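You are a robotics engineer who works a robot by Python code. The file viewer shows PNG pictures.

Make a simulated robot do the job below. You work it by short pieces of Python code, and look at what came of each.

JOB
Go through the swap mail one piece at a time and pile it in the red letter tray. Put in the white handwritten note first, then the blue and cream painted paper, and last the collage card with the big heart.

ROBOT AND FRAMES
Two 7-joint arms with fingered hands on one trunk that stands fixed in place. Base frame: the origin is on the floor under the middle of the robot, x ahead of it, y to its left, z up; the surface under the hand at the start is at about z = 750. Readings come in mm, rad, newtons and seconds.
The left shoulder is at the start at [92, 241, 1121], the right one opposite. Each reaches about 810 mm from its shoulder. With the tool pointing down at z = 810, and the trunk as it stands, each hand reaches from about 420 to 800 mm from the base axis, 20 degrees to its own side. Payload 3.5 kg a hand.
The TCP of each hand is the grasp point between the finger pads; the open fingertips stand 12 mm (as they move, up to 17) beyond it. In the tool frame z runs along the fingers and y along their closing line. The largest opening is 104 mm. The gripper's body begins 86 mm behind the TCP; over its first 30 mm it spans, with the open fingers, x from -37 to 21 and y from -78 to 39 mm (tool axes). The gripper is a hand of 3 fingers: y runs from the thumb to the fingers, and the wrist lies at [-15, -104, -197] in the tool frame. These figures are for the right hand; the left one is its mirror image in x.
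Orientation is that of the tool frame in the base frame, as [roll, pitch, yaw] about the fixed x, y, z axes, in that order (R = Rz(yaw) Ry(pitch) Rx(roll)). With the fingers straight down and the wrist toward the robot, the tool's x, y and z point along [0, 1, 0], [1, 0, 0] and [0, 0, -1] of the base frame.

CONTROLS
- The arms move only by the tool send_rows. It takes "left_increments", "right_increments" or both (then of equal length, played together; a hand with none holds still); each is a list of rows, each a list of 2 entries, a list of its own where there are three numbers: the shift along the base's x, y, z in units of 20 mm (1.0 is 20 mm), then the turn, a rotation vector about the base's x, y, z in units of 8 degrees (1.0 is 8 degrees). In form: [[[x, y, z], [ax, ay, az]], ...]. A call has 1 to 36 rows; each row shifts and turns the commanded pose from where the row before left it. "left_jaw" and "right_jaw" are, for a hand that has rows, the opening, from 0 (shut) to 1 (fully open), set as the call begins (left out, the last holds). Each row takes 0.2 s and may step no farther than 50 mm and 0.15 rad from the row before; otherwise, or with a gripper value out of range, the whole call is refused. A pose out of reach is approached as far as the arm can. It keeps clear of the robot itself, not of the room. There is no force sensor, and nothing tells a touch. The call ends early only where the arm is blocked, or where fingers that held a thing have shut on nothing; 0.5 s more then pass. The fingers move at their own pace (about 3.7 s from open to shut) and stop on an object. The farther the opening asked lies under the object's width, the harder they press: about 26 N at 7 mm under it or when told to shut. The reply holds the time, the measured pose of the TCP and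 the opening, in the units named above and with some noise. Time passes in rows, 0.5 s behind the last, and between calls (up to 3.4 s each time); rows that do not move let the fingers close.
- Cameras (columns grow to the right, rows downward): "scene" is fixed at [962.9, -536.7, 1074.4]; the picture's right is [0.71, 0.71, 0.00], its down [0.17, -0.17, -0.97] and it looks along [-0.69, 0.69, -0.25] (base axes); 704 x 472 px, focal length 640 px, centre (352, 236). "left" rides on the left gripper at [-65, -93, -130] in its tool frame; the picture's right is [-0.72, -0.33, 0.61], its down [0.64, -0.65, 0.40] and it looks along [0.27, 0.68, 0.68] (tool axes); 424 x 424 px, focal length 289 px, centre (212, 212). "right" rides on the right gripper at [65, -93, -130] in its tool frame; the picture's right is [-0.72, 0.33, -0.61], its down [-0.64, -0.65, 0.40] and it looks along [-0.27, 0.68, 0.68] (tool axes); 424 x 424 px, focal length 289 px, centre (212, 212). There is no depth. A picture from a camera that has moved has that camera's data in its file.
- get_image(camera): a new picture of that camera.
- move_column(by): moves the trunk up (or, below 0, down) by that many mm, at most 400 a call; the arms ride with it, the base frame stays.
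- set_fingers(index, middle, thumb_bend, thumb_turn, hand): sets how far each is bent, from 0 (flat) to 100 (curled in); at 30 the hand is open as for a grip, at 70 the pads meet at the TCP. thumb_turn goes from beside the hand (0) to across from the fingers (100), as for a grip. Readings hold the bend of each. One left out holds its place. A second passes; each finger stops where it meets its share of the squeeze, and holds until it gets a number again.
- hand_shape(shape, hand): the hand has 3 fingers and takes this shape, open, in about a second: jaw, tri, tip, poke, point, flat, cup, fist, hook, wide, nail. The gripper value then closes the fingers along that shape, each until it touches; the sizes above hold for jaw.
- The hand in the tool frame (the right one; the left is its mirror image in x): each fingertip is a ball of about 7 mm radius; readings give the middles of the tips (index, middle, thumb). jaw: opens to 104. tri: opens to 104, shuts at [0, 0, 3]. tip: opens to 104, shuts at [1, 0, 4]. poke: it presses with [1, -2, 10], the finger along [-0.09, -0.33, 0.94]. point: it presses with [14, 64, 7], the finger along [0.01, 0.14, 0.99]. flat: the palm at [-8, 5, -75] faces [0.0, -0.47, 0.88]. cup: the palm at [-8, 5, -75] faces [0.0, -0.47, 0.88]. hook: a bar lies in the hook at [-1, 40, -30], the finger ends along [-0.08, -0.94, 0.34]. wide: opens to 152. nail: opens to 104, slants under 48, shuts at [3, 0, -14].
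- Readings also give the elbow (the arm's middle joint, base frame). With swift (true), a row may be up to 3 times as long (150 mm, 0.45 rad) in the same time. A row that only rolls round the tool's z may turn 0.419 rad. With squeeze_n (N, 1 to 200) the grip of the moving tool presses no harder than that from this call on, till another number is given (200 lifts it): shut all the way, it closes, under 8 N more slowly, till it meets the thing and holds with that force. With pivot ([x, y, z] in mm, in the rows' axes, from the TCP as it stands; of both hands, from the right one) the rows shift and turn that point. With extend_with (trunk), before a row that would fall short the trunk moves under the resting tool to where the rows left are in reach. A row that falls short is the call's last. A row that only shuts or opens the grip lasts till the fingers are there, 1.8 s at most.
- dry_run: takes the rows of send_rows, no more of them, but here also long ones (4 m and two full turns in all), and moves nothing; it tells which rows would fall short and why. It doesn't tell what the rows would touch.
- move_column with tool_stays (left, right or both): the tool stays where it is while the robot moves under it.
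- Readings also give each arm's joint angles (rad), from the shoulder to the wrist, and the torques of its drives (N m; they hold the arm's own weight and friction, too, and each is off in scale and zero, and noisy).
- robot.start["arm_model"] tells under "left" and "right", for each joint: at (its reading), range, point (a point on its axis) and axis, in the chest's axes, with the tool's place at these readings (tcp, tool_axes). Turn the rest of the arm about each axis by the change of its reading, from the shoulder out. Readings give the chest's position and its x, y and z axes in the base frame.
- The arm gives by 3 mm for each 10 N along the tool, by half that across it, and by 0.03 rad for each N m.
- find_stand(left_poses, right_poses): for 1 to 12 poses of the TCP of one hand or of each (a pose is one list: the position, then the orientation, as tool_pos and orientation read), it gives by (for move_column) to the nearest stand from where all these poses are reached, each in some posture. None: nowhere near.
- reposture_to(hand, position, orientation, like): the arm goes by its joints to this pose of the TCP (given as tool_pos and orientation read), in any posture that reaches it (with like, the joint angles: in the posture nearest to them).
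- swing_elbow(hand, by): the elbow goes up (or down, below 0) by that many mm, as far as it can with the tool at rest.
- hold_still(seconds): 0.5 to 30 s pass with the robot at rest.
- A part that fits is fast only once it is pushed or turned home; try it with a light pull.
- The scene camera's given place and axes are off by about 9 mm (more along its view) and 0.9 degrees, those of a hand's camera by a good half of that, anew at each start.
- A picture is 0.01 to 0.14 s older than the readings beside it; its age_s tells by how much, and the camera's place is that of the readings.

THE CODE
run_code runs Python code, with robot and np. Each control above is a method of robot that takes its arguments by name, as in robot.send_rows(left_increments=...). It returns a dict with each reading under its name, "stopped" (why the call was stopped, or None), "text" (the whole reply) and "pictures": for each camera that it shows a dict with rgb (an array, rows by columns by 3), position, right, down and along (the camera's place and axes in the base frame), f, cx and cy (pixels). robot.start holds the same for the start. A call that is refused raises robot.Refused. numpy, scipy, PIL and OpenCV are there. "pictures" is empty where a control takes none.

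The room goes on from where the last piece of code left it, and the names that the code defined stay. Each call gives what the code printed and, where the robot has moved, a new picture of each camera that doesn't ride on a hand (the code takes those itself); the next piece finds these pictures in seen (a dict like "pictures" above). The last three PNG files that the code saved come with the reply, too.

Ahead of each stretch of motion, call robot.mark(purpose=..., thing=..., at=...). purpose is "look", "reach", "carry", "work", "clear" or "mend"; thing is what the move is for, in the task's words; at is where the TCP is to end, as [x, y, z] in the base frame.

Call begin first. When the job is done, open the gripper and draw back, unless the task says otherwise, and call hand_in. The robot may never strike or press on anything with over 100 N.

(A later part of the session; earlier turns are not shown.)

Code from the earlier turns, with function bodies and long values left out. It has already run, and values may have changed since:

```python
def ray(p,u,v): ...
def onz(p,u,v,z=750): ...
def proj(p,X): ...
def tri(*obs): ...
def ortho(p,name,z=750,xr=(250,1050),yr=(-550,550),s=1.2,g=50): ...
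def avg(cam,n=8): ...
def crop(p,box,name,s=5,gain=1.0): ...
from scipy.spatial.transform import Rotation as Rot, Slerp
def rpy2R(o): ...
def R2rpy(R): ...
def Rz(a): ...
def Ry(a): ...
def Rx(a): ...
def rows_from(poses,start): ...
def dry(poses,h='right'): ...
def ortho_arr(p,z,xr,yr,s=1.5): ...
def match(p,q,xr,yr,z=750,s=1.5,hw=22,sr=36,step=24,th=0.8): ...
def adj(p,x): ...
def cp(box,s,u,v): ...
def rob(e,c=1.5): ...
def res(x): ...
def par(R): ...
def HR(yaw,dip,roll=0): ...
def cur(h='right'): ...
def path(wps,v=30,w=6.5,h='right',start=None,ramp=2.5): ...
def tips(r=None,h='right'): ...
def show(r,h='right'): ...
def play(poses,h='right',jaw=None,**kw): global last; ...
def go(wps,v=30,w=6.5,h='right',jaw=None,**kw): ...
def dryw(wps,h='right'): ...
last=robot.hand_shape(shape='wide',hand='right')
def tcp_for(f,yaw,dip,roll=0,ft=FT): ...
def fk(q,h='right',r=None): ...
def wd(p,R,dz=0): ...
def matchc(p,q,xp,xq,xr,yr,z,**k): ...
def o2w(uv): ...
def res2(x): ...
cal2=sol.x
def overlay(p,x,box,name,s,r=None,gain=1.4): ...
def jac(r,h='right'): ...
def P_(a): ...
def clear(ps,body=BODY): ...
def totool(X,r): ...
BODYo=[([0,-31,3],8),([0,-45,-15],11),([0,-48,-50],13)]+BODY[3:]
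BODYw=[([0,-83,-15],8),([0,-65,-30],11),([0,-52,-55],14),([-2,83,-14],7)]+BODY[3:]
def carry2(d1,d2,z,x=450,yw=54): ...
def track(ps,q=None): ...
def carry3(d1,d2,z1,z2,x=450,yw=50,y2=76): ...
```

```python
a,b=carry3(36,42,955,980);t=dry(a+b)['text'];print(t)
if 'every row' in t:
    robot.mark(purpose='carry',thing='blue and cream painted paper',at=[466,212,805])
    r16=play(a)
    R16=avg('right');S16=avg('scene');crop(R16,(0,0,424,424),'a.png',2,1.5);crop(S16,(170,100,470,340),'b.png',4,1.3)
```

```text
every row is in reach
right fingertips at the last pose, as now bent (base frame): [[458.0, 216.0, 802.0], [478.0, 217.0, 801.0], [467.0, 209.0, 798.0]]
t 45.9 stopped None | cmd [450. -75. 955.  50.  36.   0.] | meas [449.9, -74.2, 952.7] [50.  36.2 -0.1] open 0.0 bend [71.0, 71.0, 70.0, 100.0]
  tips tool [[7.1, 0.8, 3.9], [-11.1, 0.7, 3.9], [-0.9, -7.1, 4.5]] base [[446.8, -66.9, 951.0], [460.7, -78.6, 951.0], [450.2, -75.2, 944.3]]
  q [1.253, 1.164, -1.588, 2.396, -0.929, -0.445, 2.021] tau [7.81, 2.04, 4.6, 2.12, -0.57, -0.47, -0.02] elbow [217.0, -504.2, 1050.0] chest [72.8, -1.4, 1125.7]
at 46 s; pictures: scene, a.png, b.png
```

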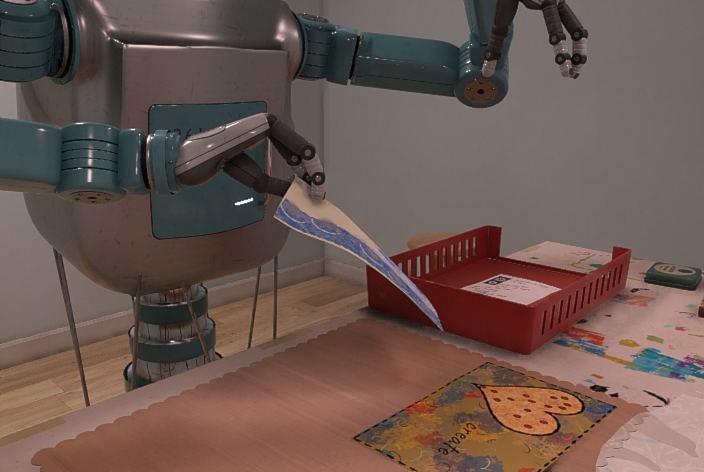

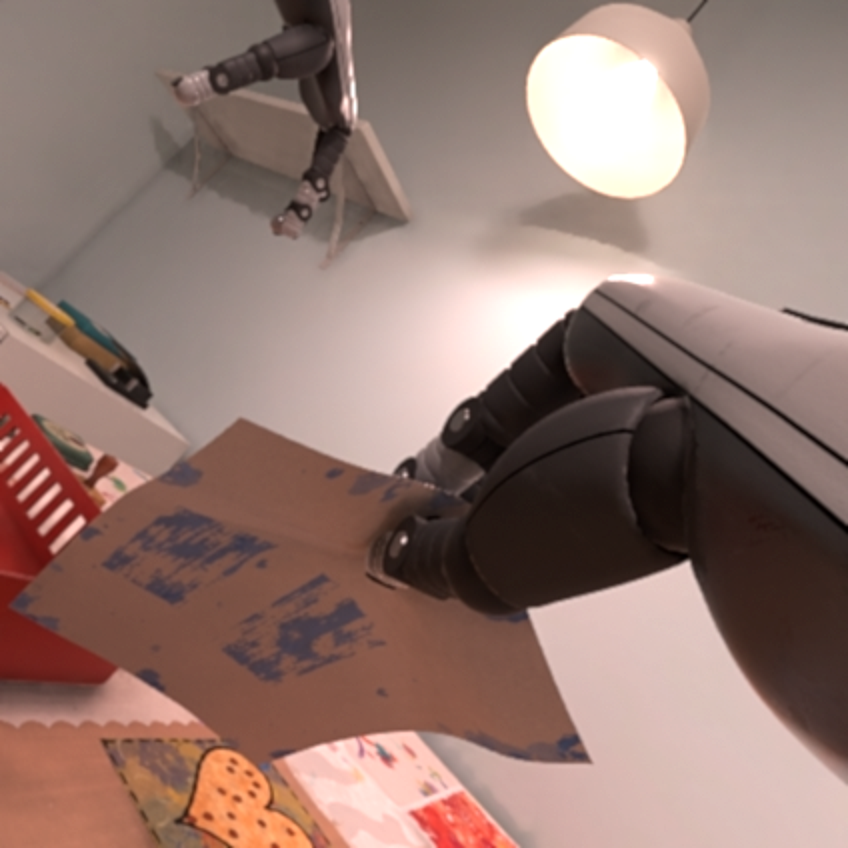

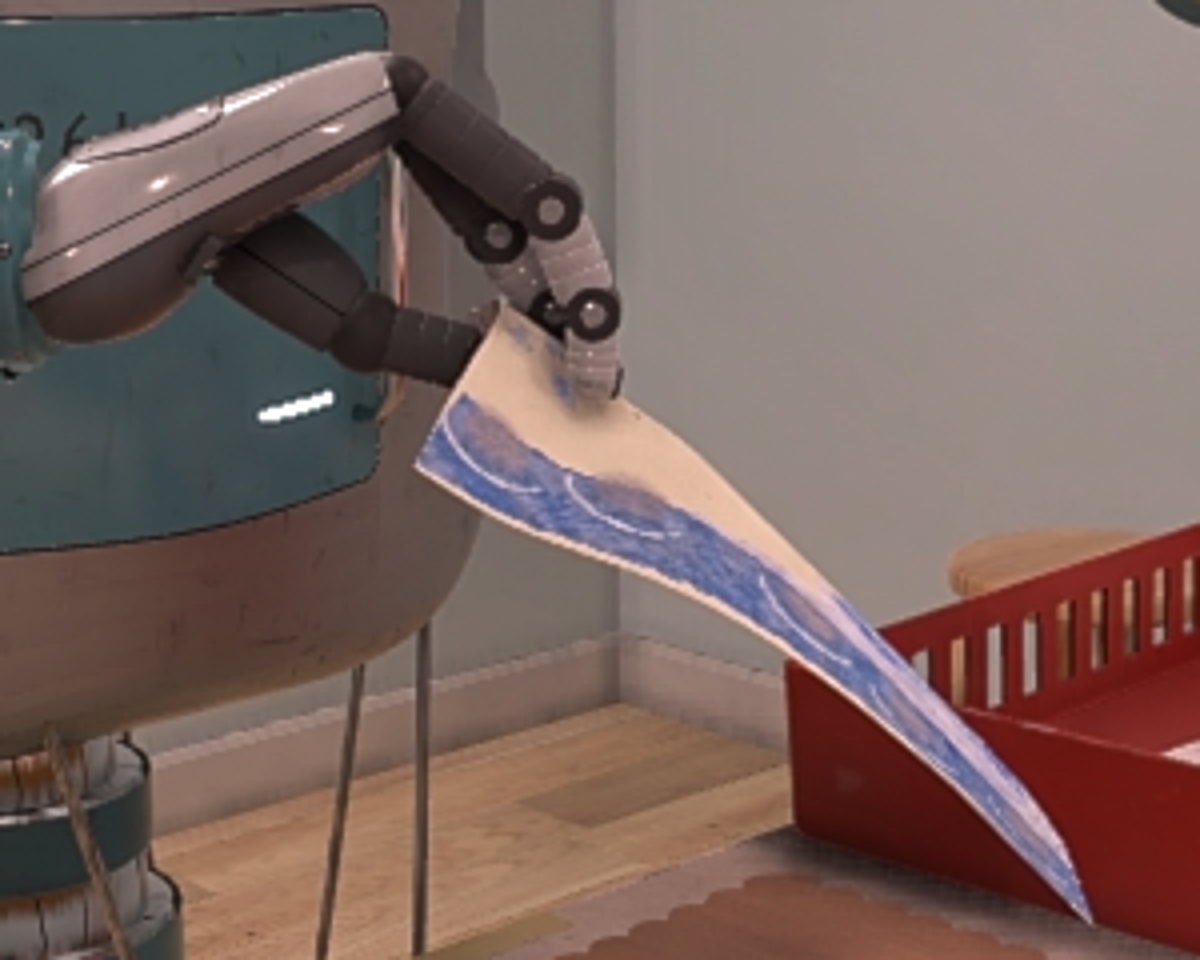

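```python
sA,rA=adj(S16,cal2[:6]),adj(R16,cal2[6:12]);BC=[]
for (a,b) in [((1092,924),(255,768)),((414,464),(592,764))]:
    X,e=tri((sA,*cp((170,100),4,*a)),(rA,b[0]/2,b[1]/2));BC.append(X);print(X,e,totool(X,r16).round(1))
def atdist(p,uv,X0,d):
    o,v=ray(p,*uv);b=v@(o-X0);c=(o-X0)@(o-X0)-d*d;return [o+v*(-b+s*np.sqrt(max(b*b-c,0))) for s in(1,-1)]
fl=atdist(rA,(4,303),np.array(r16['right_tool_pos']),np.linalg.norm(BC[0]-r16['right_tool_pos']))[0];print(fl.round(),np.linalg.norm(fl-BC[0]),totool(fl,r16).round())
BT=np.array([totool(BC[0],r16),totool(fl,r16)])
END2=[464,230,799,94,57]
ps=path([[458,50,985,75,41],[460,190,945,90,38],[460,270,880,94,37]],v=27,w=5)
ps+=path([[462,252,835,94,46],END2],v=13,w=4,start=[460,270,880,94,37,0],ramp=1.5)
print(clear(ps)[-12:]);print([round(wd(*a)) for a in ps])
LT=tips(last,'left')
for p,R in ps: print(p.round(),(p+BT@R.T).round().tolist(),round(min(np.linalg.norm(p+R@np.array(k)-l) for k in [[0,30,-95],[0,40,-40]] for l in LT)))
t=dry(ps)['text'];print(t,len(ps));print(track(ps)[:,6].round(1))
```

```text
[586.  -12.4 813.5] [0.6, 0.6] [-64.5 -32.7 191. ]
[ 472.6 -143.1  939.7] [0.3, 0.3] [-61.6 -33.1 -23.1]
[476.  77. 818.] 141.399735604992 [ 77. -30. 187.]
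[(94, 6, 'W0'), (71, 6, 'W0'), (54, 6, 'W0'), (47, 6, 'W0'), (44, 6, 'W0'), (39, 6, 'W0'), (35, 6, 'W0'), (33, 6, 'W0'), (31, 6, 'W0'), (32, 6, 'W0'), (33, 6, 'W0'), (32, 0, 'T')]
[267, 273, 284, 299, 316, 335, 354, 374, 395, 415, 436, 456, 476, 495, 515, 528, 534, 534, 535, 535, 534, 534, 533, 532, 531]
[451. -69. 958.] [[585.0, -4.0, 818.0], [473.0, 82.0, 823.0]] 335
[452. -55. 964.] [[580.0, 16.0, 822.0], [464.0, 96.0, 827.0]] 320
[453. -35. 972.] [[574.0, 44.0, 827.0], [452.0, 114.0, 832.0]] 298
[455. -12. 978.] [[568.0, 73.0, 831.0], [440.0, 133.0, 836.0]] 274
[457.  12. 983.] [[561.0, 105.0, 834.0], [429.0, 154.0, 838.0]] 248
[458.  38. 985.] [[555.0, 138.0, 835.0], [419.0, 177.0, 839.0]] 222
[458.  65. 984.] [[549.0, 170.0, 834.0], [411.0, 200.0, 839.0]] 197
[459.  90. 980.] [[543.0, 202.0, 831.0], [404.0, 224.0, 836.0]] 173
[459. 116. 974.] [[538.0, 233.0, 826.0], [398.0, 248.0, 831.0]] 151
[460. 140. 966.] [[533.0, 263.0, 820.0], [392.0, 271.0, 824.0]] 133
[460. 165. 956.] [[529.0, 291.0, 812.0], [387.0, 294.0, 816.0]] 117
[460. 189. 946.] [[525.0, 319.0, 802.0], [383.0, 317.0, 807.0]] 107
[460. 211. 933.] [[521.0, 344.0, 790.0], [380.0, 339.0, 795.0]] 105
[460. 232. 917.] [[519.0, 367.0, 775.0], [377.0, 359.0, 780.0]] 112
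[460. 251. 900.] [[516.0, 387.0, 758.0], [375.0, 377.0, 763.0]] 117
[460. 264. 886.] [[515.0, 401.0, 745.0], [374.0, 390.0, 749.0]] 124
[460. 270. 880.] [[515.0, 407.0, 739.0], [374.0, 395.0, 743.0]] 128
[460. 268. 873.] [[515.0, 402.0, 730.0], [375.0, 391.0, 734.0]] 133
[461. 264. 861.] [[516.0, 393.0, 713.0], [376.0, 381.0, 718.0]] 143
[461. 259. 849.] [[517.0, 381.0, 696.0], [376.0, 370.0, 701.0]] 152
[462. 253. 838.] [[518.0, 369.0, 679.0], [378.0, 358.0, 684.0]] 162
[462. 248. 826.] [[520.0, 355.0, 662.0], [379.0, 344.0, 667.0]] 171
[463. 241. 815.] [[521.0, 339.0, 645.0], [380.0, 328.0, 650.0]] 180
[464. 234. 805.] [[522.0, 321.0, 629.0], [381.0, 311.0, 634.0]] 189
[464. 230. 799.] [[523.0, 311.0, 621.0], [382.0, 301.0, 626.0]] 193
every row is in reach
right fingertips at the last pose, as now bent (base frame): [[457.0, 233.0, 795.0], [475.0, 235.0, 795.0], [465.0, 227.0, 791.0]] 25
[2.  2.  2.  2.  2.  2.  2.  2.  1.9 1.9 1.8 1.8 1.7 1.7 1.6 1.5 1.5 1.5 1.5 1.5 1.6 1.6 1.7 1.7 1.8]
at 46 s; pictures: scene
```

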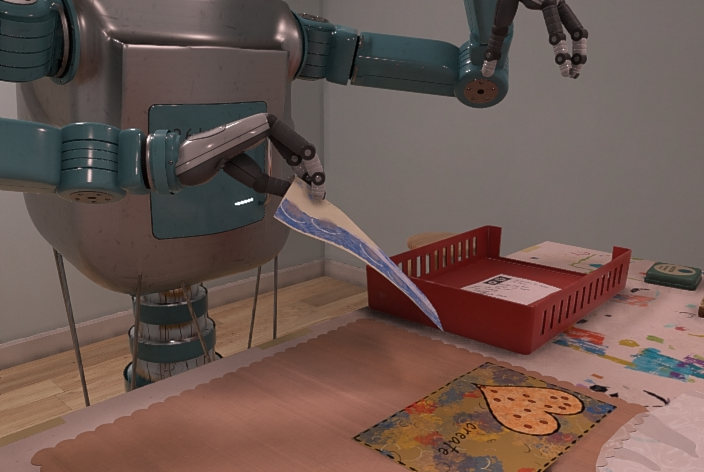

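```python
END2=[475,230,799,91,57]
ps=path([[453,-35,985,59,38],[462,55,995,75,41],[470,190,955,88,38],[474,282,895,91,37]],v=26,w=5)
ps+=path([[474,253,845,91,44],END2],v=14,w=4,start=[474,282,895,91,37,0],ramp=1.5)
print(min(clear(ps)),max(round(wd(*a)) for a in ps),min(round(min(np.linalg.norm(p+R@np.array(k)-l) for k in [[0,30,-95],[0,40,-40]] for l in LT)) for p,R in ps))
print([(p+BT[1]@R.T).round().tolist() for p,R in ps[:19]])
t=dry(ps)['text'];print(t,len(ps))
if 'every row' in t:
    robot.mark(purpose='carry',thing='blue and cream painted paper',at=END2[:3])
    r17=play(ps)
    R17=avg('right');S17=avg('scene');L17=avg('left');crop(R17,(0,0,424,424),'a.png',2,1.5);crop(S17,(340,170,640,370),'b.png',4,1.3);crop(L17,(0,0,424,424),'c.png',2,1.2)
```

```text
(32, 0, 'T') 536 97
[[473.0, 82.0, 826.0], [465.0, 94.0, 836.0], [454.0, 114.0, 846.0], [443.0, 134.0, 848.0], [433.0, 155.0, 849.0], [424.0, 175.0, 850.0], [418.0, 197.0, 849.0], [413.0, 219.0, 847.0], [408.0, 242.0, 843.0], [404.0, 264.0, 837.0], [401.0, 287.0, 829.0], [399.0, 309.0, 821.0], [397.0, 331.0, 812.0], [396.0, 352.0, 801.0], [395.0, 372.0, 788.0], [395.0, 392.0, 774.0], [395.0, 405.0, 763.0], [395.0, 412.0, 758.0], [395.0, 407.0, 751.0]]
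every row is in reach
right fingertips at the last pose, as now bent (base frame): [[468.0, 234.0, 795.0], [486.0, 234.0, 795.0], [477.0, 227.0, 791.0]] 27
t 52.1 stopped None | cmd [475. 230. 799.  91.  57.   0.] | meas [477.4, 231.1, 796.6] [91.  56.7 -0.3] open 0.0 bend [71.0, 71.0, 70.0, 100.0]
  tips tool [[7.2, -0.2, 3.9], [-10.7, 2.2, 5.2], [-1.4, -7.0, 3.3]] base [[470.2, 233.0, 793.2], [488.0, 236.0, 793.5], [478.9, 227.1, 790.0]]
  q [1.337, -0.056, -1.67, 1.025, -0.572, 0.415, 1.653] tau [13.23, -3.45, 5.01, 1.26, 0.22, 0.01, -0.07] elbow [361.5, -194.4, 993.4] chest [72.9, -1.4, 1125.4]
at 52 s; pictures: scene, a.png, b.png, c.png
```

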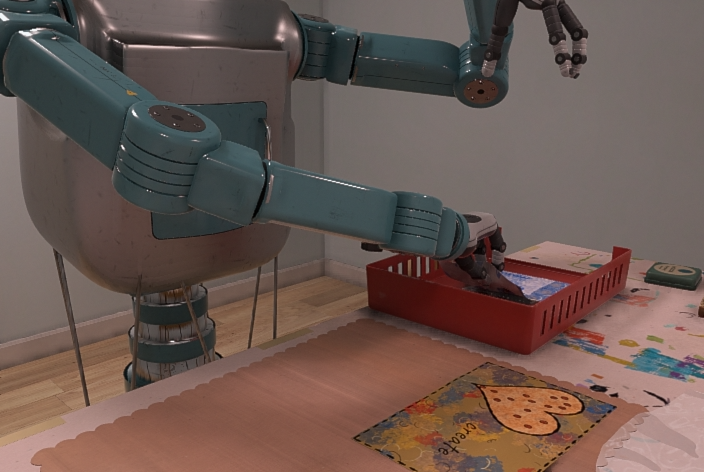

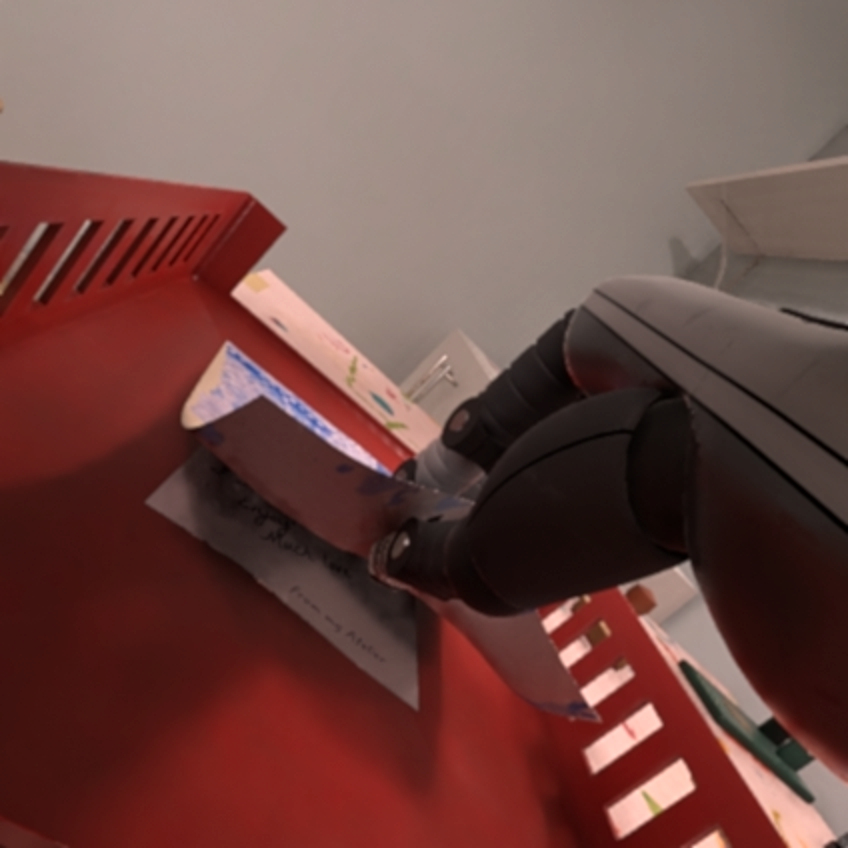

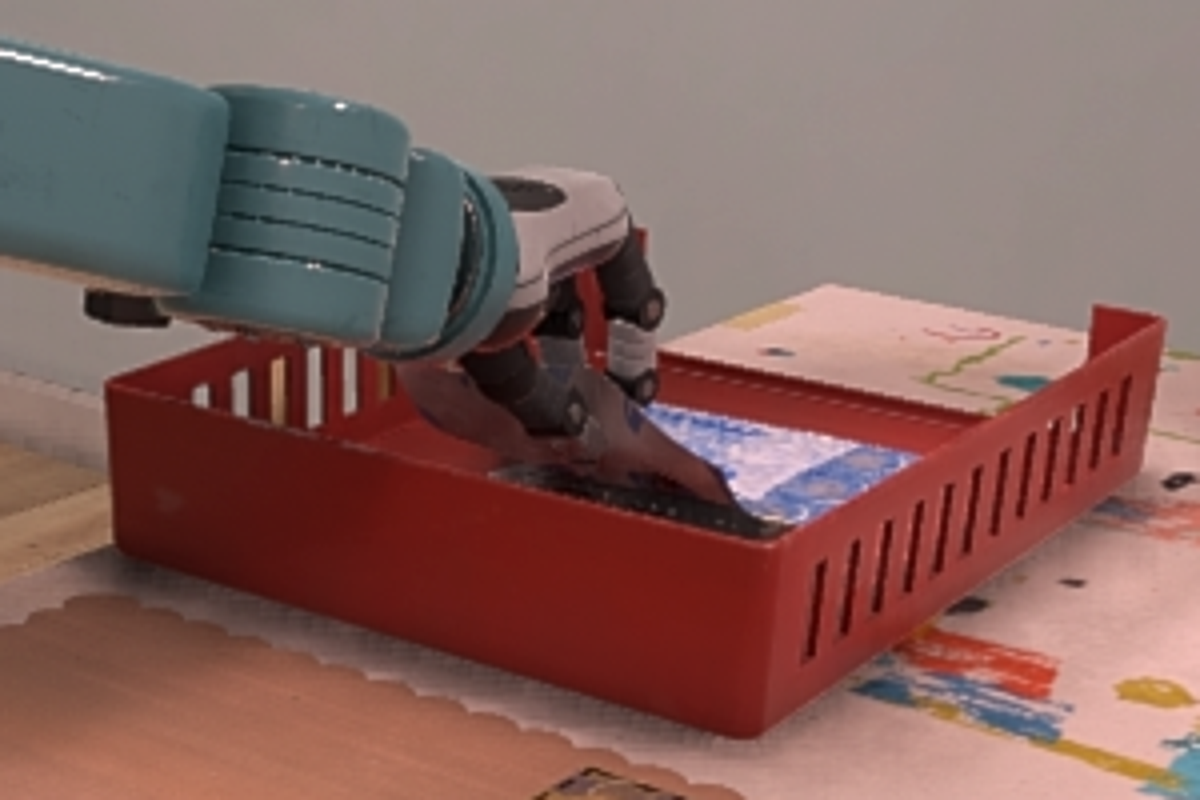

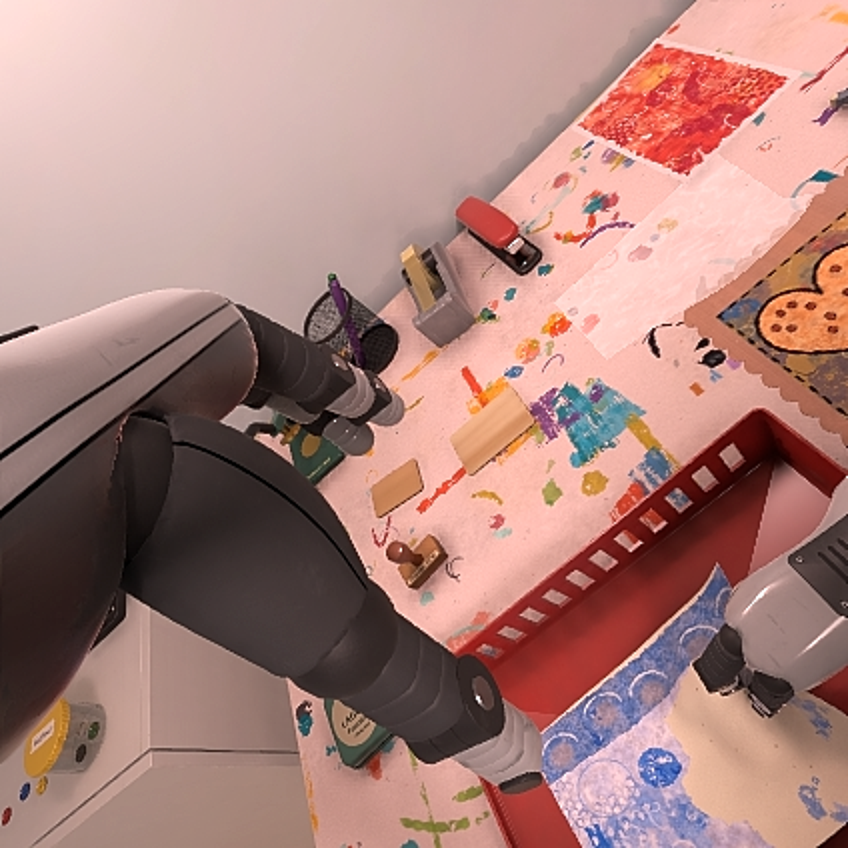

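```python
ps=[P_(END2+[0])]*2+path([[475,204,806,90,64],[475,195,840,88,68]],v=12,w=4)
cl=clear(ps,BODYo);print(cl)
if min(cl)[0]>=9:
    robot.mark(purpose='clear',thing='blue and cream painted paper',at=[475,195,840])
    r18=play(ps,jaw=0.3)
    R18=avg('right');S18=avg('scene');L18=avg('left');crop(R18,(0,0,424,424),'a.png',2,1.5);crop(L18,(0,0,424,424),'c.png',2,1.2)
```

```text
[(21, 0, 'T'), (21, 0, 'T'), (21, 0, 'T'), (23, 0, 'T'), (16, 2, 'W0'), (15, 2, 'W0'), (22, 2, 'W0'), (23, 1, 'W0'), (26, 1, 'W0'), (27, 1, 'W0')]
t 55.3 stopped None | cmd [475. 195. 840.  88.  68.   0.] | meas [475.9, 196.6, 840.3] [88.1 67.8 -0.2] open 43.4 bend [52.0, 52.0, 53.0, 100.0]
  tips tool [[5.3, 30.1, 4.5], [-11.6, 30.8, 3.6], [0.2, -30.6, 2.5]] base [[471.6, 226.3, 847.5], [488.5, 226.1, 848.6], [474.8, 169.2, 826.4]]
  q [1.728, 0.0, -1.995, 1.319, -0.525, 0.225, 2.054] tau [13.98, -0.06, 5.46, -0.37, 0.12, -0.38, -0.03] elbow [391.8, -214.6, 1098.7] chest [72.8, -1.4, 1125.5]
at 55 s; pictures: scene, a.png, c.png
```

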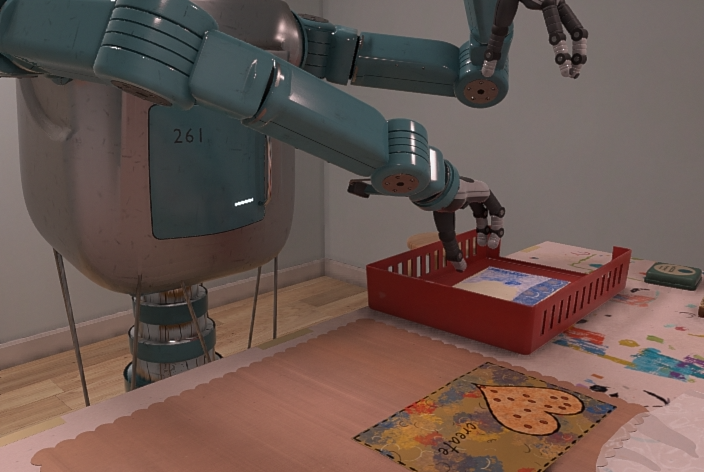

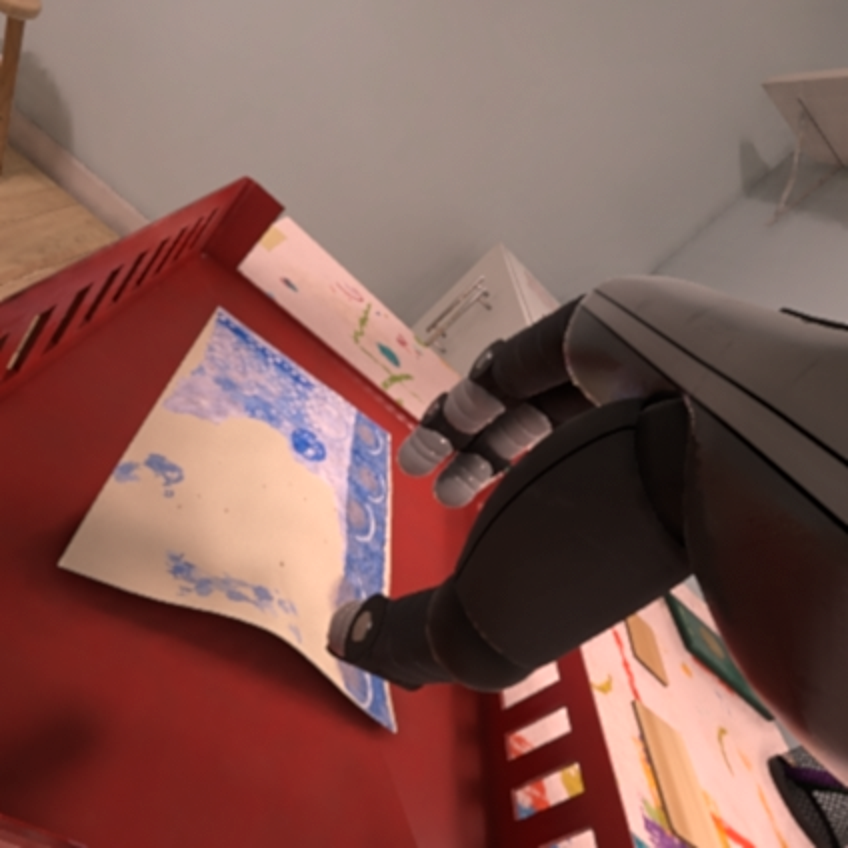

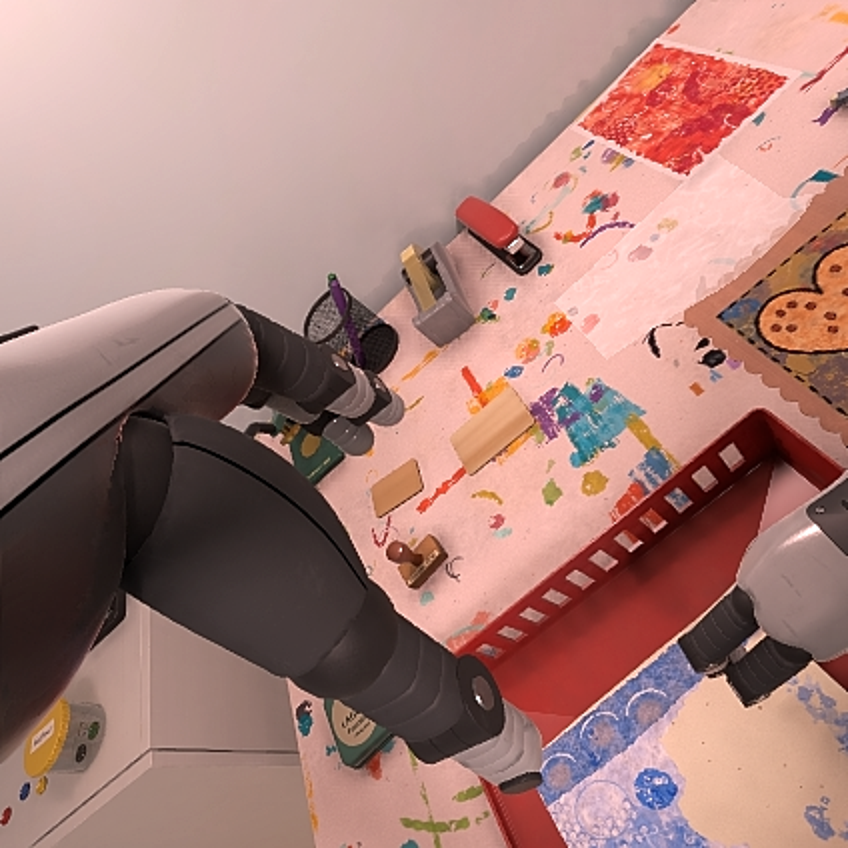

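```python
rA=adj(R18,cal2[6:12]);print('blue',[onz(rA,u/2,v/2,756).round() for u,v in [(220,306),(391,432),(397,733),(58,565)]])
FT2=np.array([-2.6,82.8,-13.8])
def slide_pose(s,z=755.3):
    f0=np.array([660,-103.]);f1=np.array([364,-195.])
    f=f0+(f1-f0)*s
    yaw=70-70*(1-(1-s)**1.6)
    dip=np.interp(s,[0,.56,.62,.86,.94,1],[93,93,89,71,68,68])
    return tcp_for([*f,z],yaw,dip,-2,FT2)
C3=slide_pose(0);print(C3)
ps=path([[485,185,880,86,70,0],[560,40,880,78,80,0],C3+[-6,22,55,1,-3,0],slide_pose(0,773)],v=32,w=6.5)
ps+=[P_(slide_pose(0,z)) for z in [766,761,757.5,755.3]]
sl=[P_(slide_pose(s)) for s in np.linspace(0,1,13)[1:]]
print(len(ps),clear(ps,BODYw));print([round(wd(*a)) for a in ps+sl])
print(clear([P_(slide_pose(s)) for s in np.linspace(0,1,26)],BODYw[:3]+BODYw[4:]))
t=dry(ps+sl)['text'];print(t);print(track(ps+sl)[::3].round(2))
```

```text
blue [array([380., 400., 756.]), array([518., 420., 756.]), array([549., 210., 756.]), array([407., 195., 756.])]
[ 629.34064535 -180.60265771  745.76734617   70.           93.           -2.        ]
21 [(11, 0, 'W0'), (35, 0, 'W0'), (54, 0, 'W0'), (74, 0, 'W0'), (97, 1, 'W0'), (98, 3, 'W0'), (88, 3, 'W0'), (86, 3, 'W0'), (90, 3, 'W0'), (101, 3, 'W0'), (106, 0, 'T'), (95, 0, 'T'), (83, 0, 'T'), (68, 0, 'T'), (47, 3, 'T'), (25, 3, 'T'), (15, 3, 'T'), (8, 3, 'T'), (3, 3, 'T'), (0, 3, 'T'), (-3, 3, 'T')]
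[489, 483, 481, 479, 478, 478, 479, 481, 483, 486, 491, 496, 504, 513, 524, 532, 536, 538, 540, 541, 542, 494, 450, 409, 373, 340, 312, 286, 265, 258, 263, 270, 269]
[(6, 0, 'T'), (6, 0, 'T'), (6, 0, 'T'), (6, 0, 'T'), (6, 0, 'T'), (6, 0, 'T'), (6, 0, 'T'), (6, 0, 'T'), (6, 0, 'T'), (6, 0, 'T'), (6, 0, 'T'), (6, 0, 'T'), (6, 0, 'T'), (7, 0, 'T'), (16, 0, 'T'), (16, 1, 'T'), (22, 1, 'T'), (32, 2, 'T'), (40, 2, 'T'), (49, 2, 'T'), (60, 2, 'T'), (72, 2, 'T'), (83, 2, 'T'), (94, 3, 'T'), (105, 3, 'T'), (116, 3, 'T')]
right hand would fall short: row 27, 28, 29, 30, 31, 32, 33 (row 27: joint 5, 7 at its end (1 is at the shoulder); short by 8.0 mm and 0.035 rad; another posture of the arm reaches the last pose; with extend_with the robot looks for a place from which the rows are in reach)
right fingertips at the last pose, as now bent (base frame): [[322.0, -187.0, 718.0], [322.0, -203.0, 718.0], [265.0, -193.0, 696.0]]
[[   1.77   -0.     -2.01    1.34   -0.51    0.22    2.09  393.95 -215.65 1108.1 ]
 [   1.95    0.08   -2.11    1.4    -0.46    0.26    2.2   392.79 -240.45 1160.98]
 [   2.      0.22   -2.17    1.4    -0.47    0.38    2.19  387.47 -285.97 1174.32]
 [   2.01    0.36   -2.21    1.36   -0.49    0.49    2.13  378.57 -327.81 1171.75]
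 [   1.93    0.47   -2.23    1.25   -0.51    0.58    2.01  371.24 -357.51 1147.57]
 [   1.79    0.46   -2.24    1.04   -0.52    0.65    1.91  373.2  -355.03 1109.03]
 [   1.74    0.44   -2.23    0.97   -0.52    0.66    1.88  374.49 -348.82 1093.28]
 [   1.87    0.52   -2.41    1.32   -0.56    0.35    2.13  365.01 -374.04 1126.71]
 [   2.18    0.3    -2.91    1.95   -0.26   -0.4     2.5   369.38 -325.66 1211.29]
 [   2.15    0.22   -2.92    2.32    0.03   -0.94    2.6   378.17 -300.61 1203.28]
 [   1.62    0.2    -2.88    2.41   -0.09   -1.88    2.72  382.06 -294.43 1049.79]]
at 55 s; pictures: scene
```

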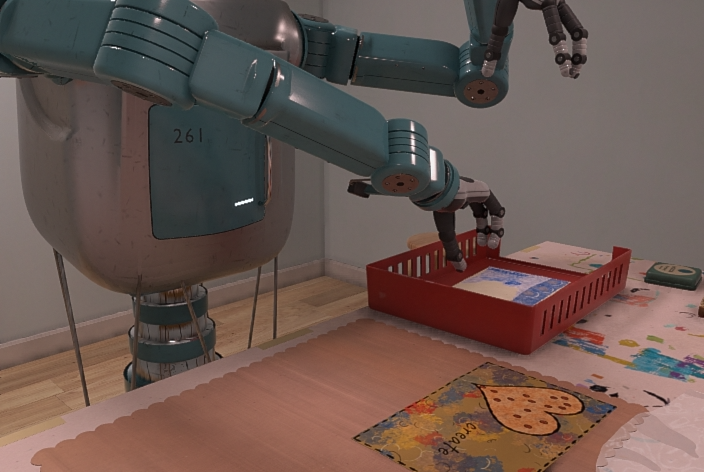

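```python
def mk(y0,y1,f1=(364,-195.),f0=(660,-103.)):
    def sp(s,z=755.3):
        f=np.array(f0)+(np.array(f1)-f0)*s
        yaw=y0+(y1-y0)*(1-(1-s)**1.6)
        dip=np.interp(s,[0,.56,.62,.86,.94,1],[93,93,89,71,68,68])
        return tcp_for([*f,z],yaw,dip,-2,FT2)
    C=sp(0)
    a=path([[485,185,880,85,70,0],[545,45,880,(y0+85)/2-3,79,0],C+[-6,22,55,2,-3,0],sp(0,773)],v=32,w=6.5)
    return sp,a
for y0,y1 in [(70,0),(60,0),(55,-3),(50,-5),(45,-5),(40,-10),(35,0)]:
    sp,a=mk(y0,y1);sl=[P_(sp(s)) for s in np.linspace(0,1,15)]+[P_(tcp_for([371,-195,790],y1+6,50,-1)),P_([337,-200,757,15,18,0])]
    print(y0,y1,len(a+sl),min(round(wd(*k)) for k in a+sl),dry(a+sl)['text'].split('\n')[0][:200])
```

```text
70 0 34 259 right hand would fall short: row 25, 26, 27, 28, 29, 30, 31, 32, 33 (row 25: joint 5, 7 at its end (1 is at the shoulder); short by 8.0 mm and 0.035 rad; another posture of the arm reaches the last po
60 0 34 259 right hand would fall short: row 25, 26, 27, 28, 29, 30, 31, 32, 33 (row 25: joint 5, 7 at its end (1 is at the shoulder); short by 24.0 mm and 0.087 rad; another posture of the arm reaches the last p
55 -3 34 261 right hand would fall short: row 24, 25, 26, 27, 28, 29, 30, 31, 32, 33, 34 (row 24: joint 5, 7 at its end (1 is at the shoulder); short by 21.0 mm and 0.087 rad; another posture of the arm reaches th
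50 -5 34 262 right hand would fall short: row 23, 24, 25, 26, 27, 28, 29, 30, 31, 32, 33, 34 (row 23: joint 5, 7 at its end (1 is at the shoulder); short by 12.0 mm and 0.052 rad; another posture of the arm reache
45 -5 33 262 every row is in reach
40 -10 33 267 every row is in reach
35 0 33 260 every row is in reach
at 55 s; pictures: scene
```

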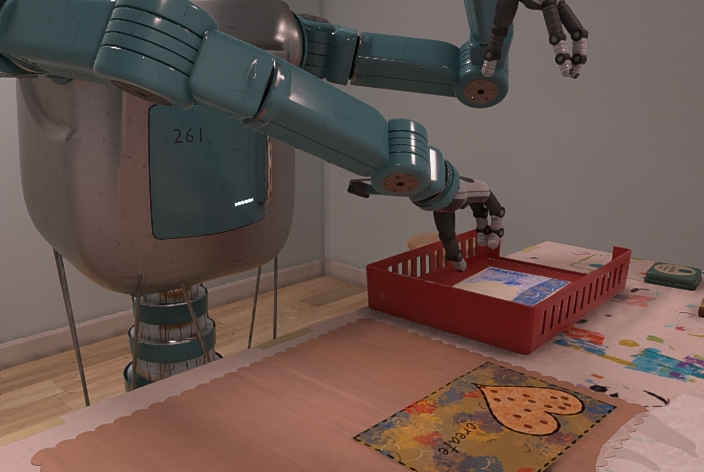

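```python
sp,a=mk(40,-14);sl=[P_(sp(s)) for s in np.linspace(0,1,15)]+[P_(tcp_for([371,-195,790],2,50,-1)),P_([337,-200,757,28,18,0])]
t=dry(a+sl)['text'];print(t);cl=clear(a,BODYw);print(cl);print(clear([P_(sp(s)) for s in np.linspace(0,1,26)],BODYw[:3]+BODYw[4:]))
if 'every row' in t and min(cl)[0]>=10:
    robot.mark(purpose='reach',thing='collage card with the big heart',at=sp(0)[:3].round().tolist())
    r19=play(a,jaw=1.0)
    R19=avg('right');S19=avg('scene');crop(R19,(0,0,424,424),'a.png',2,1.5);crop(S19,(260,260,640,472),'b.png',3.5,1.3)
    print(dry(sl)['text'])
```

```text
right hand would fall short: row 31 (row 31: the arm would meet the robot's body; short by 8.0 mm and 0.0 rad; another posture of the arm reaches the last pose; with extend_with the robot looks for a place from which the rows are in reach)
right fingertips at the last pose, as now bent (base frame): [[346.0, -187.0, 783.0], [354.0, -202.0, 783.0], [332.0, -202.0, 726.0]]
[(11, 0, 'W0'), (34, 0, 'W0'), (53, 0, 'W0'), (72, 0, 'W0'), (95, 0, 'W0'), (95, 3, 'W0'), (88, 3, 'W0'), (90, 3, 'W0'), (98, 3, 'W0'), (108, 0, 'T'), (97, 0, 'T'), (84, 0, 'T'), (68, 0, 'T'), (47, 3, 'T'), (25, 3, 'T'), (15, 3, 'T')]
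[(6, 0, 'T'), (6, 0, 'T'), (6, 0, 'T'), (6, 0, 'T'), (6, 0, 'T'), (6, 0, 'T'), (6, 0, 'T'), (6, 0, 'T'), (6, 0, 'T'), (6, 0, 'T'), (6, 0, 'T'), (6, 0, 'T'), (6, 0, 'T'), (13, 0, 'T'), (18, 1, 'T'), (19, 1, 'T'), (25, 1, 'T'), (33, 2, 'T'), (39, 2, 'T'), (48, 2, 'T'), (58, 2, 'T'), (69, 2, 'T'), (80, 2, 'T'), (90, 3, 'T'), (100, 3, 'T'), (111, 3, 'T')]
at 55 s; pictures: scene
```

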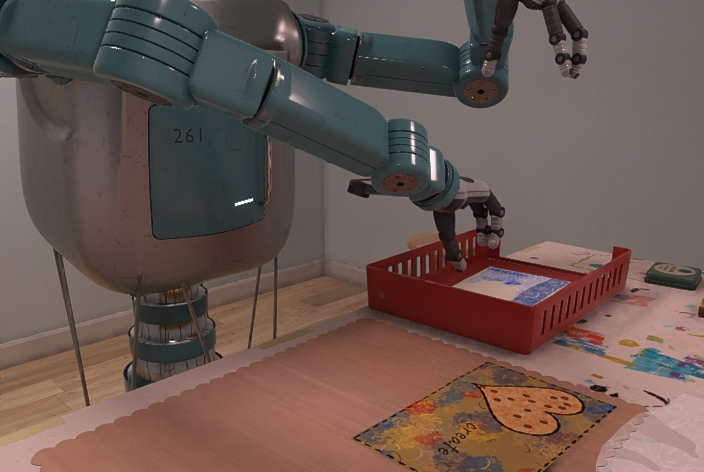

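```python
sp,a=mk(40,-10,f1=(364,-230.));sl=[P_(sp(s)) for s in np.linspace(0,1,15)]+[P_(tcp_for([371,-230,790],4,50,-1)),P_([337,-235,757,28,18,0])]
t=dry(a+sl)['text'];print(t,min(round(wd(*k)) for k in a+sl))
if 'every row' in t:
    robot.mark(purpose='reach',thing='collage card with the big heart',at=sp(0)[:3].round().tolist())
    r19=play(a,jaw=1.0)
    R19=avg('right');S19=avg('scene');crop(R19,(0,0,424,424),'a.png',2,1.5);crop(S19,(260,260,640,472),'b.png',3.5,1.3)
    print(dry(sl)['text'])
```

```text
every row is in reach
right fingertips at the last pose, as now bent (base frame): [[346.0, -222.0, 783.0], [354.0, -237.0, 783.0], [332.0, -237.0, 726.0]] 261
t 59.0 stopped None | cmd [ 594.6 -154.9  763.5   40.    93.    -2. ] | meas [593.6, -154.9, 760.3] [40.3 92.8 -1.9] open 151.7 bend [14.0, 16.0, 0.0, 100.0]
  tips tool [[6.4, 82.2, -14.1], [-10.8, 83.3, -12.9], [-0.4, -82.5, -15.8]] base [[652.3, -96.2, 770.1], [664.3, -108.6, 769.4], [531.2, -207.5, 780.2]]
  q [2.011, 0.394, -2.566, 1.501, 1.435, -0.154, 0.609] tau [14.52, -0.3, 4.14, -2.62, -0.23, 0.55, -0.06] elbow [372.1, -342.8, 1165.4] chest [73.0, -1.5, 1125.3]
every row is in reach
right fingertips at the last pose, as now bent (base frame): [[344.0, -223.0, 839.0], [354.0, -237.0, 839.0], [302.0, -253.0, 682.0]]
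at 59 s; pictures: scene, a.png, b.png
```

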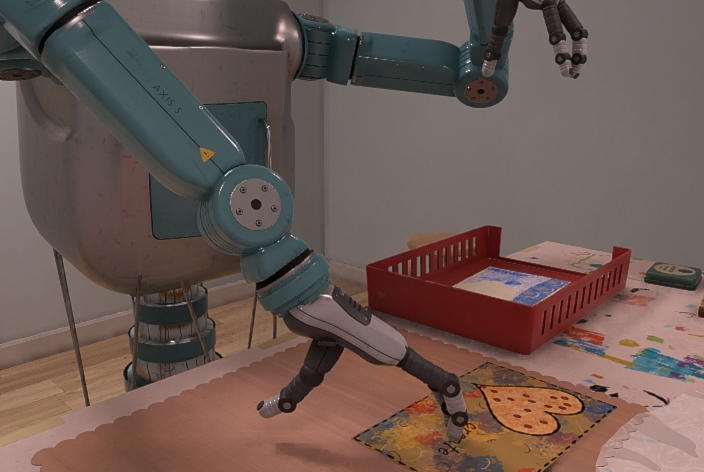

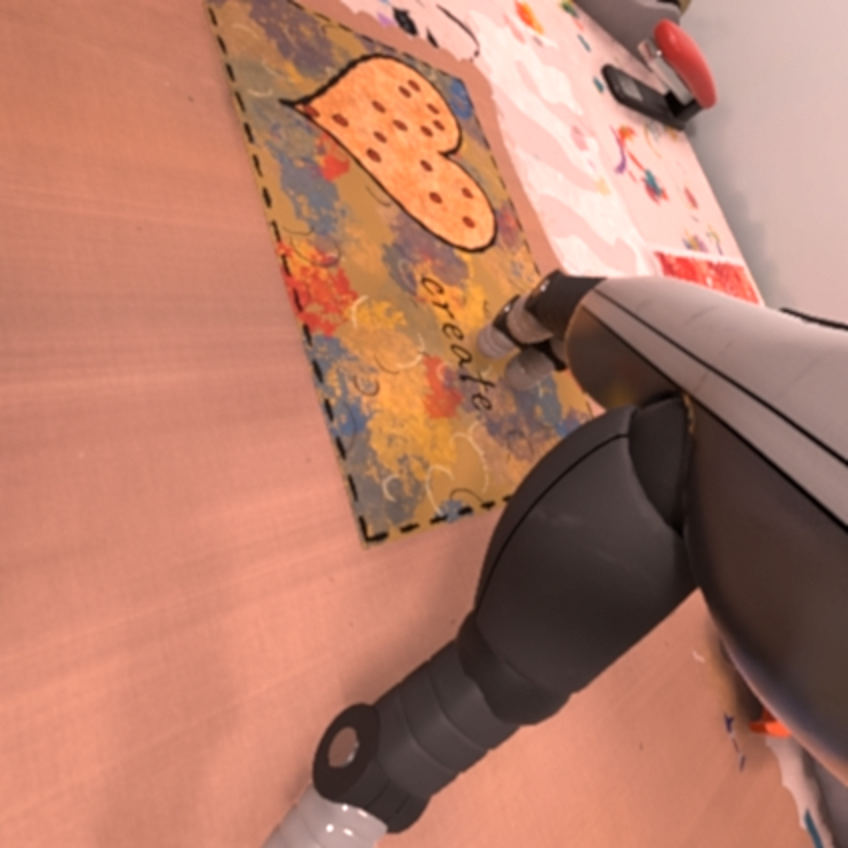

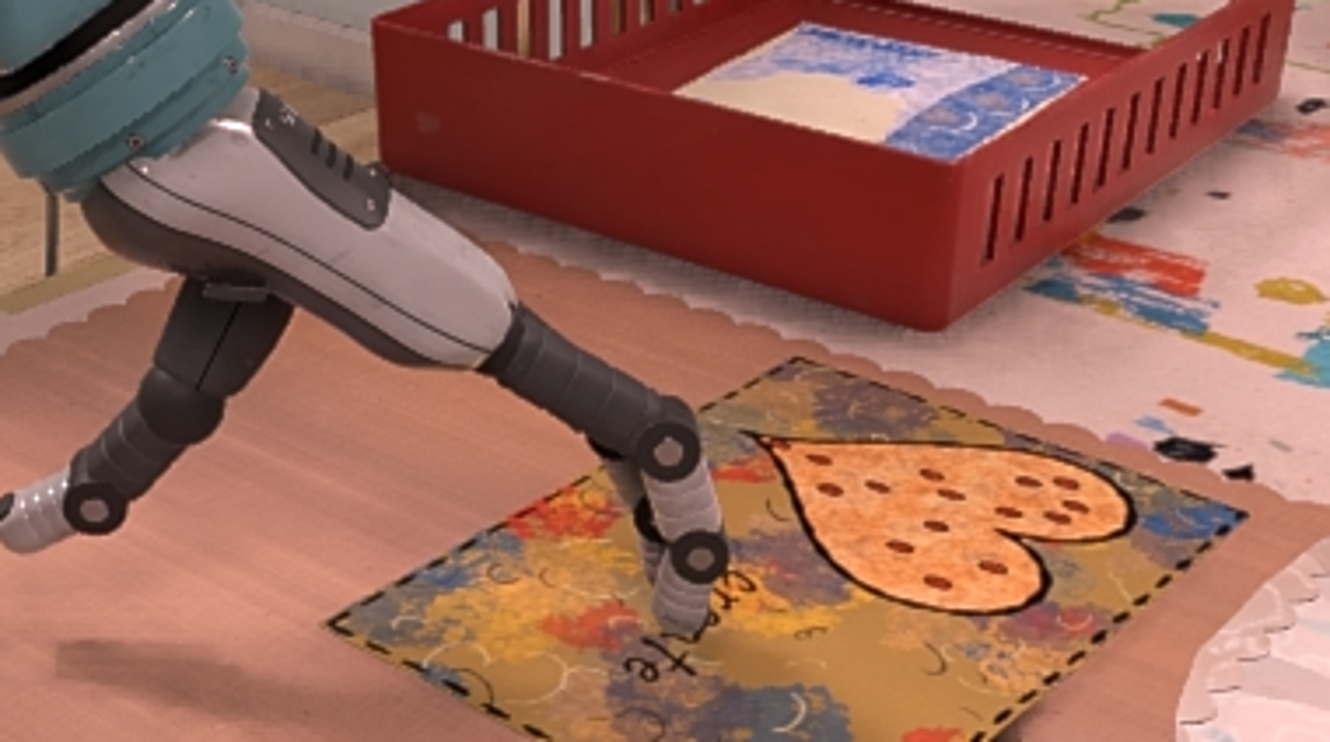

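```python
cr=[P_(k) for k in [[356,-230,825,30,23],[435,-175,900,38,28],[450,-75,955,52,36],[462,55,995,75,41],[470,190,955,86,38],[474,282,895,88,37],[475,225,805,88,57]]]
print(dry(sl+cr)['text'])
ps=[P_(sp(0,z)) for z in [769,764,760,757.8,757]]
r20=play(ps);print((np.array(r20['right_joint torques'])-r19['right_joint torques']).round(2),jac(r20)[:,2].round(2))
R20=avg('right');S20=avg('scene');crop(R20,(0,0,424,424),'a.png',2,1.3);crop(S20,(260,260,640,472),'b.png',3.5,1.3)
```

```text
every row is in reach
right fingertips at the last pose, as now bent (base frame): [[471.0, 287.0, 861.0], [489.0, 288.0, 860.0], [473.0, 148.0, 771.0]]
t 60.5 stopped None | cmd [ 594.6 -154.9  747.5   40.    93.    -2. ] | meas [595.8, -154.8, 746.8] [40.2 92.6 -2.2] open 151.8 bend [14.0, 15.0, 0.0, 100.0]
  tips tool [[6.4, 82.2, -14.1], [-11.2, 83.3, -14.2], [-0.4, -82.5, -15.8]] base [[654.6, -96.2, 757.0], [666.8, -108.9, 757.7], [533.2, -207.3, 766.3]]
  q [1.894, 0.476, -2.395, 1.471, 1.347, -0.262, 0.555] tau [13.56, -0.25, 2.88, -1.54, -0.03, 0.13, -0.12] elbow [367.4, -359.6, 1129.8] chest [72.9, -1.3, 1125.2]
[-0.96  0.05 -1.26  1.08  0.2  -0.42 -0.06] [ 0.57  0.02  0.38 -0.12 -0.02  0.15  0.01]
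at 61 s; pictures: scene, a.png, b.png
```

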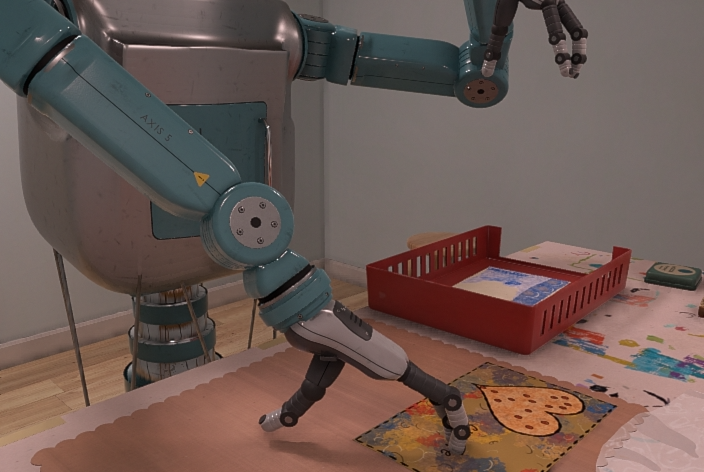

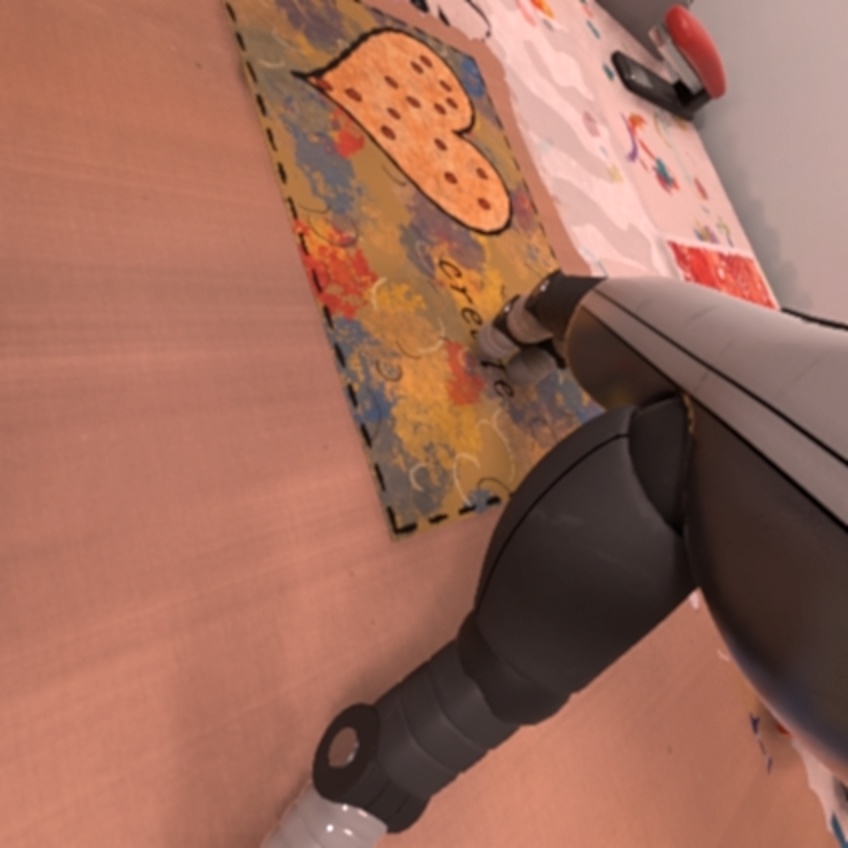

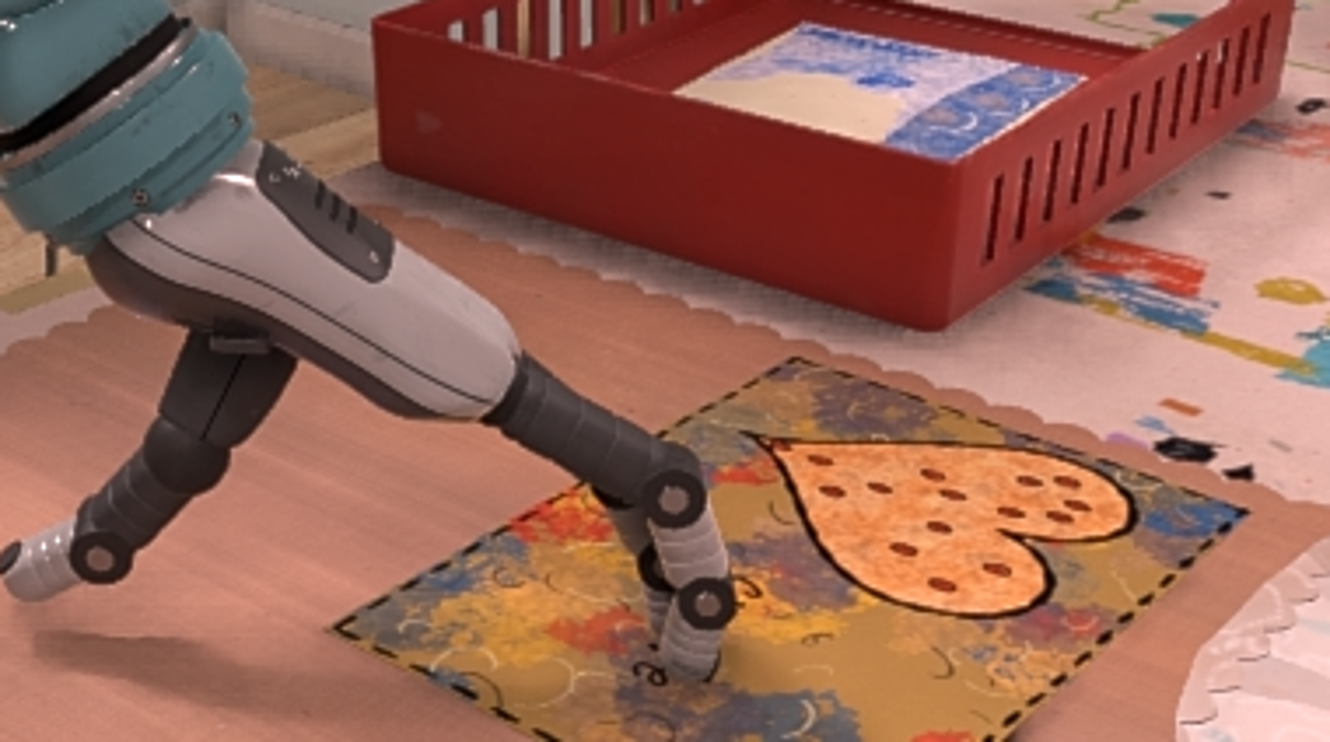

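```python
robot.mark(purpose='work',thing='collage card with the big heart',at=sp(1)[:3].round().tolist())
ps=[P_(sp(s,755.6)) for s in [0.003,0.017,0.04,0.07,0.1,0.13,0.15,0.16]]
r21=play(ps)
R21=avg('right');S21=avg('scene');crop(R21,(0,0,424,424),'a.png',2,1.3);ortho(adj(S21,cal2[:6]),'c.png',751,(340,780),(-340,140),2,20)
```

```text
t 62.7 stopped None | cmd [ 537.8 -160.3  746.1   27.8   93.    -2. ] | meas [539.7, -157.6, 748.0] [27.9 92.3 -2.1] open 151.6 bend [14.0, 16.0, 0.0, 100.0]
  tips tool [[6.4, 82.2, -14.1], [-10.9, 83.3, -13.2], [-0.4, -82.5, -15.8]] base [[609.6, -112.9, 758.5], [618.7, -127.8, 758.2], [467.2, -195.5, 767.1]]
  q [1.724, 0.702, -2.098, 1.801, 0.733, -0.668, 1.108] tau [9.89, 0.31, 3.17, 0.63, 0.14, -0.15, -0.13] elbow [336.7, -417.0, 1095.5] chest [71.3, 0.2, 1125.3]
at 63 s; pictures: scene, a.png, c.png
```

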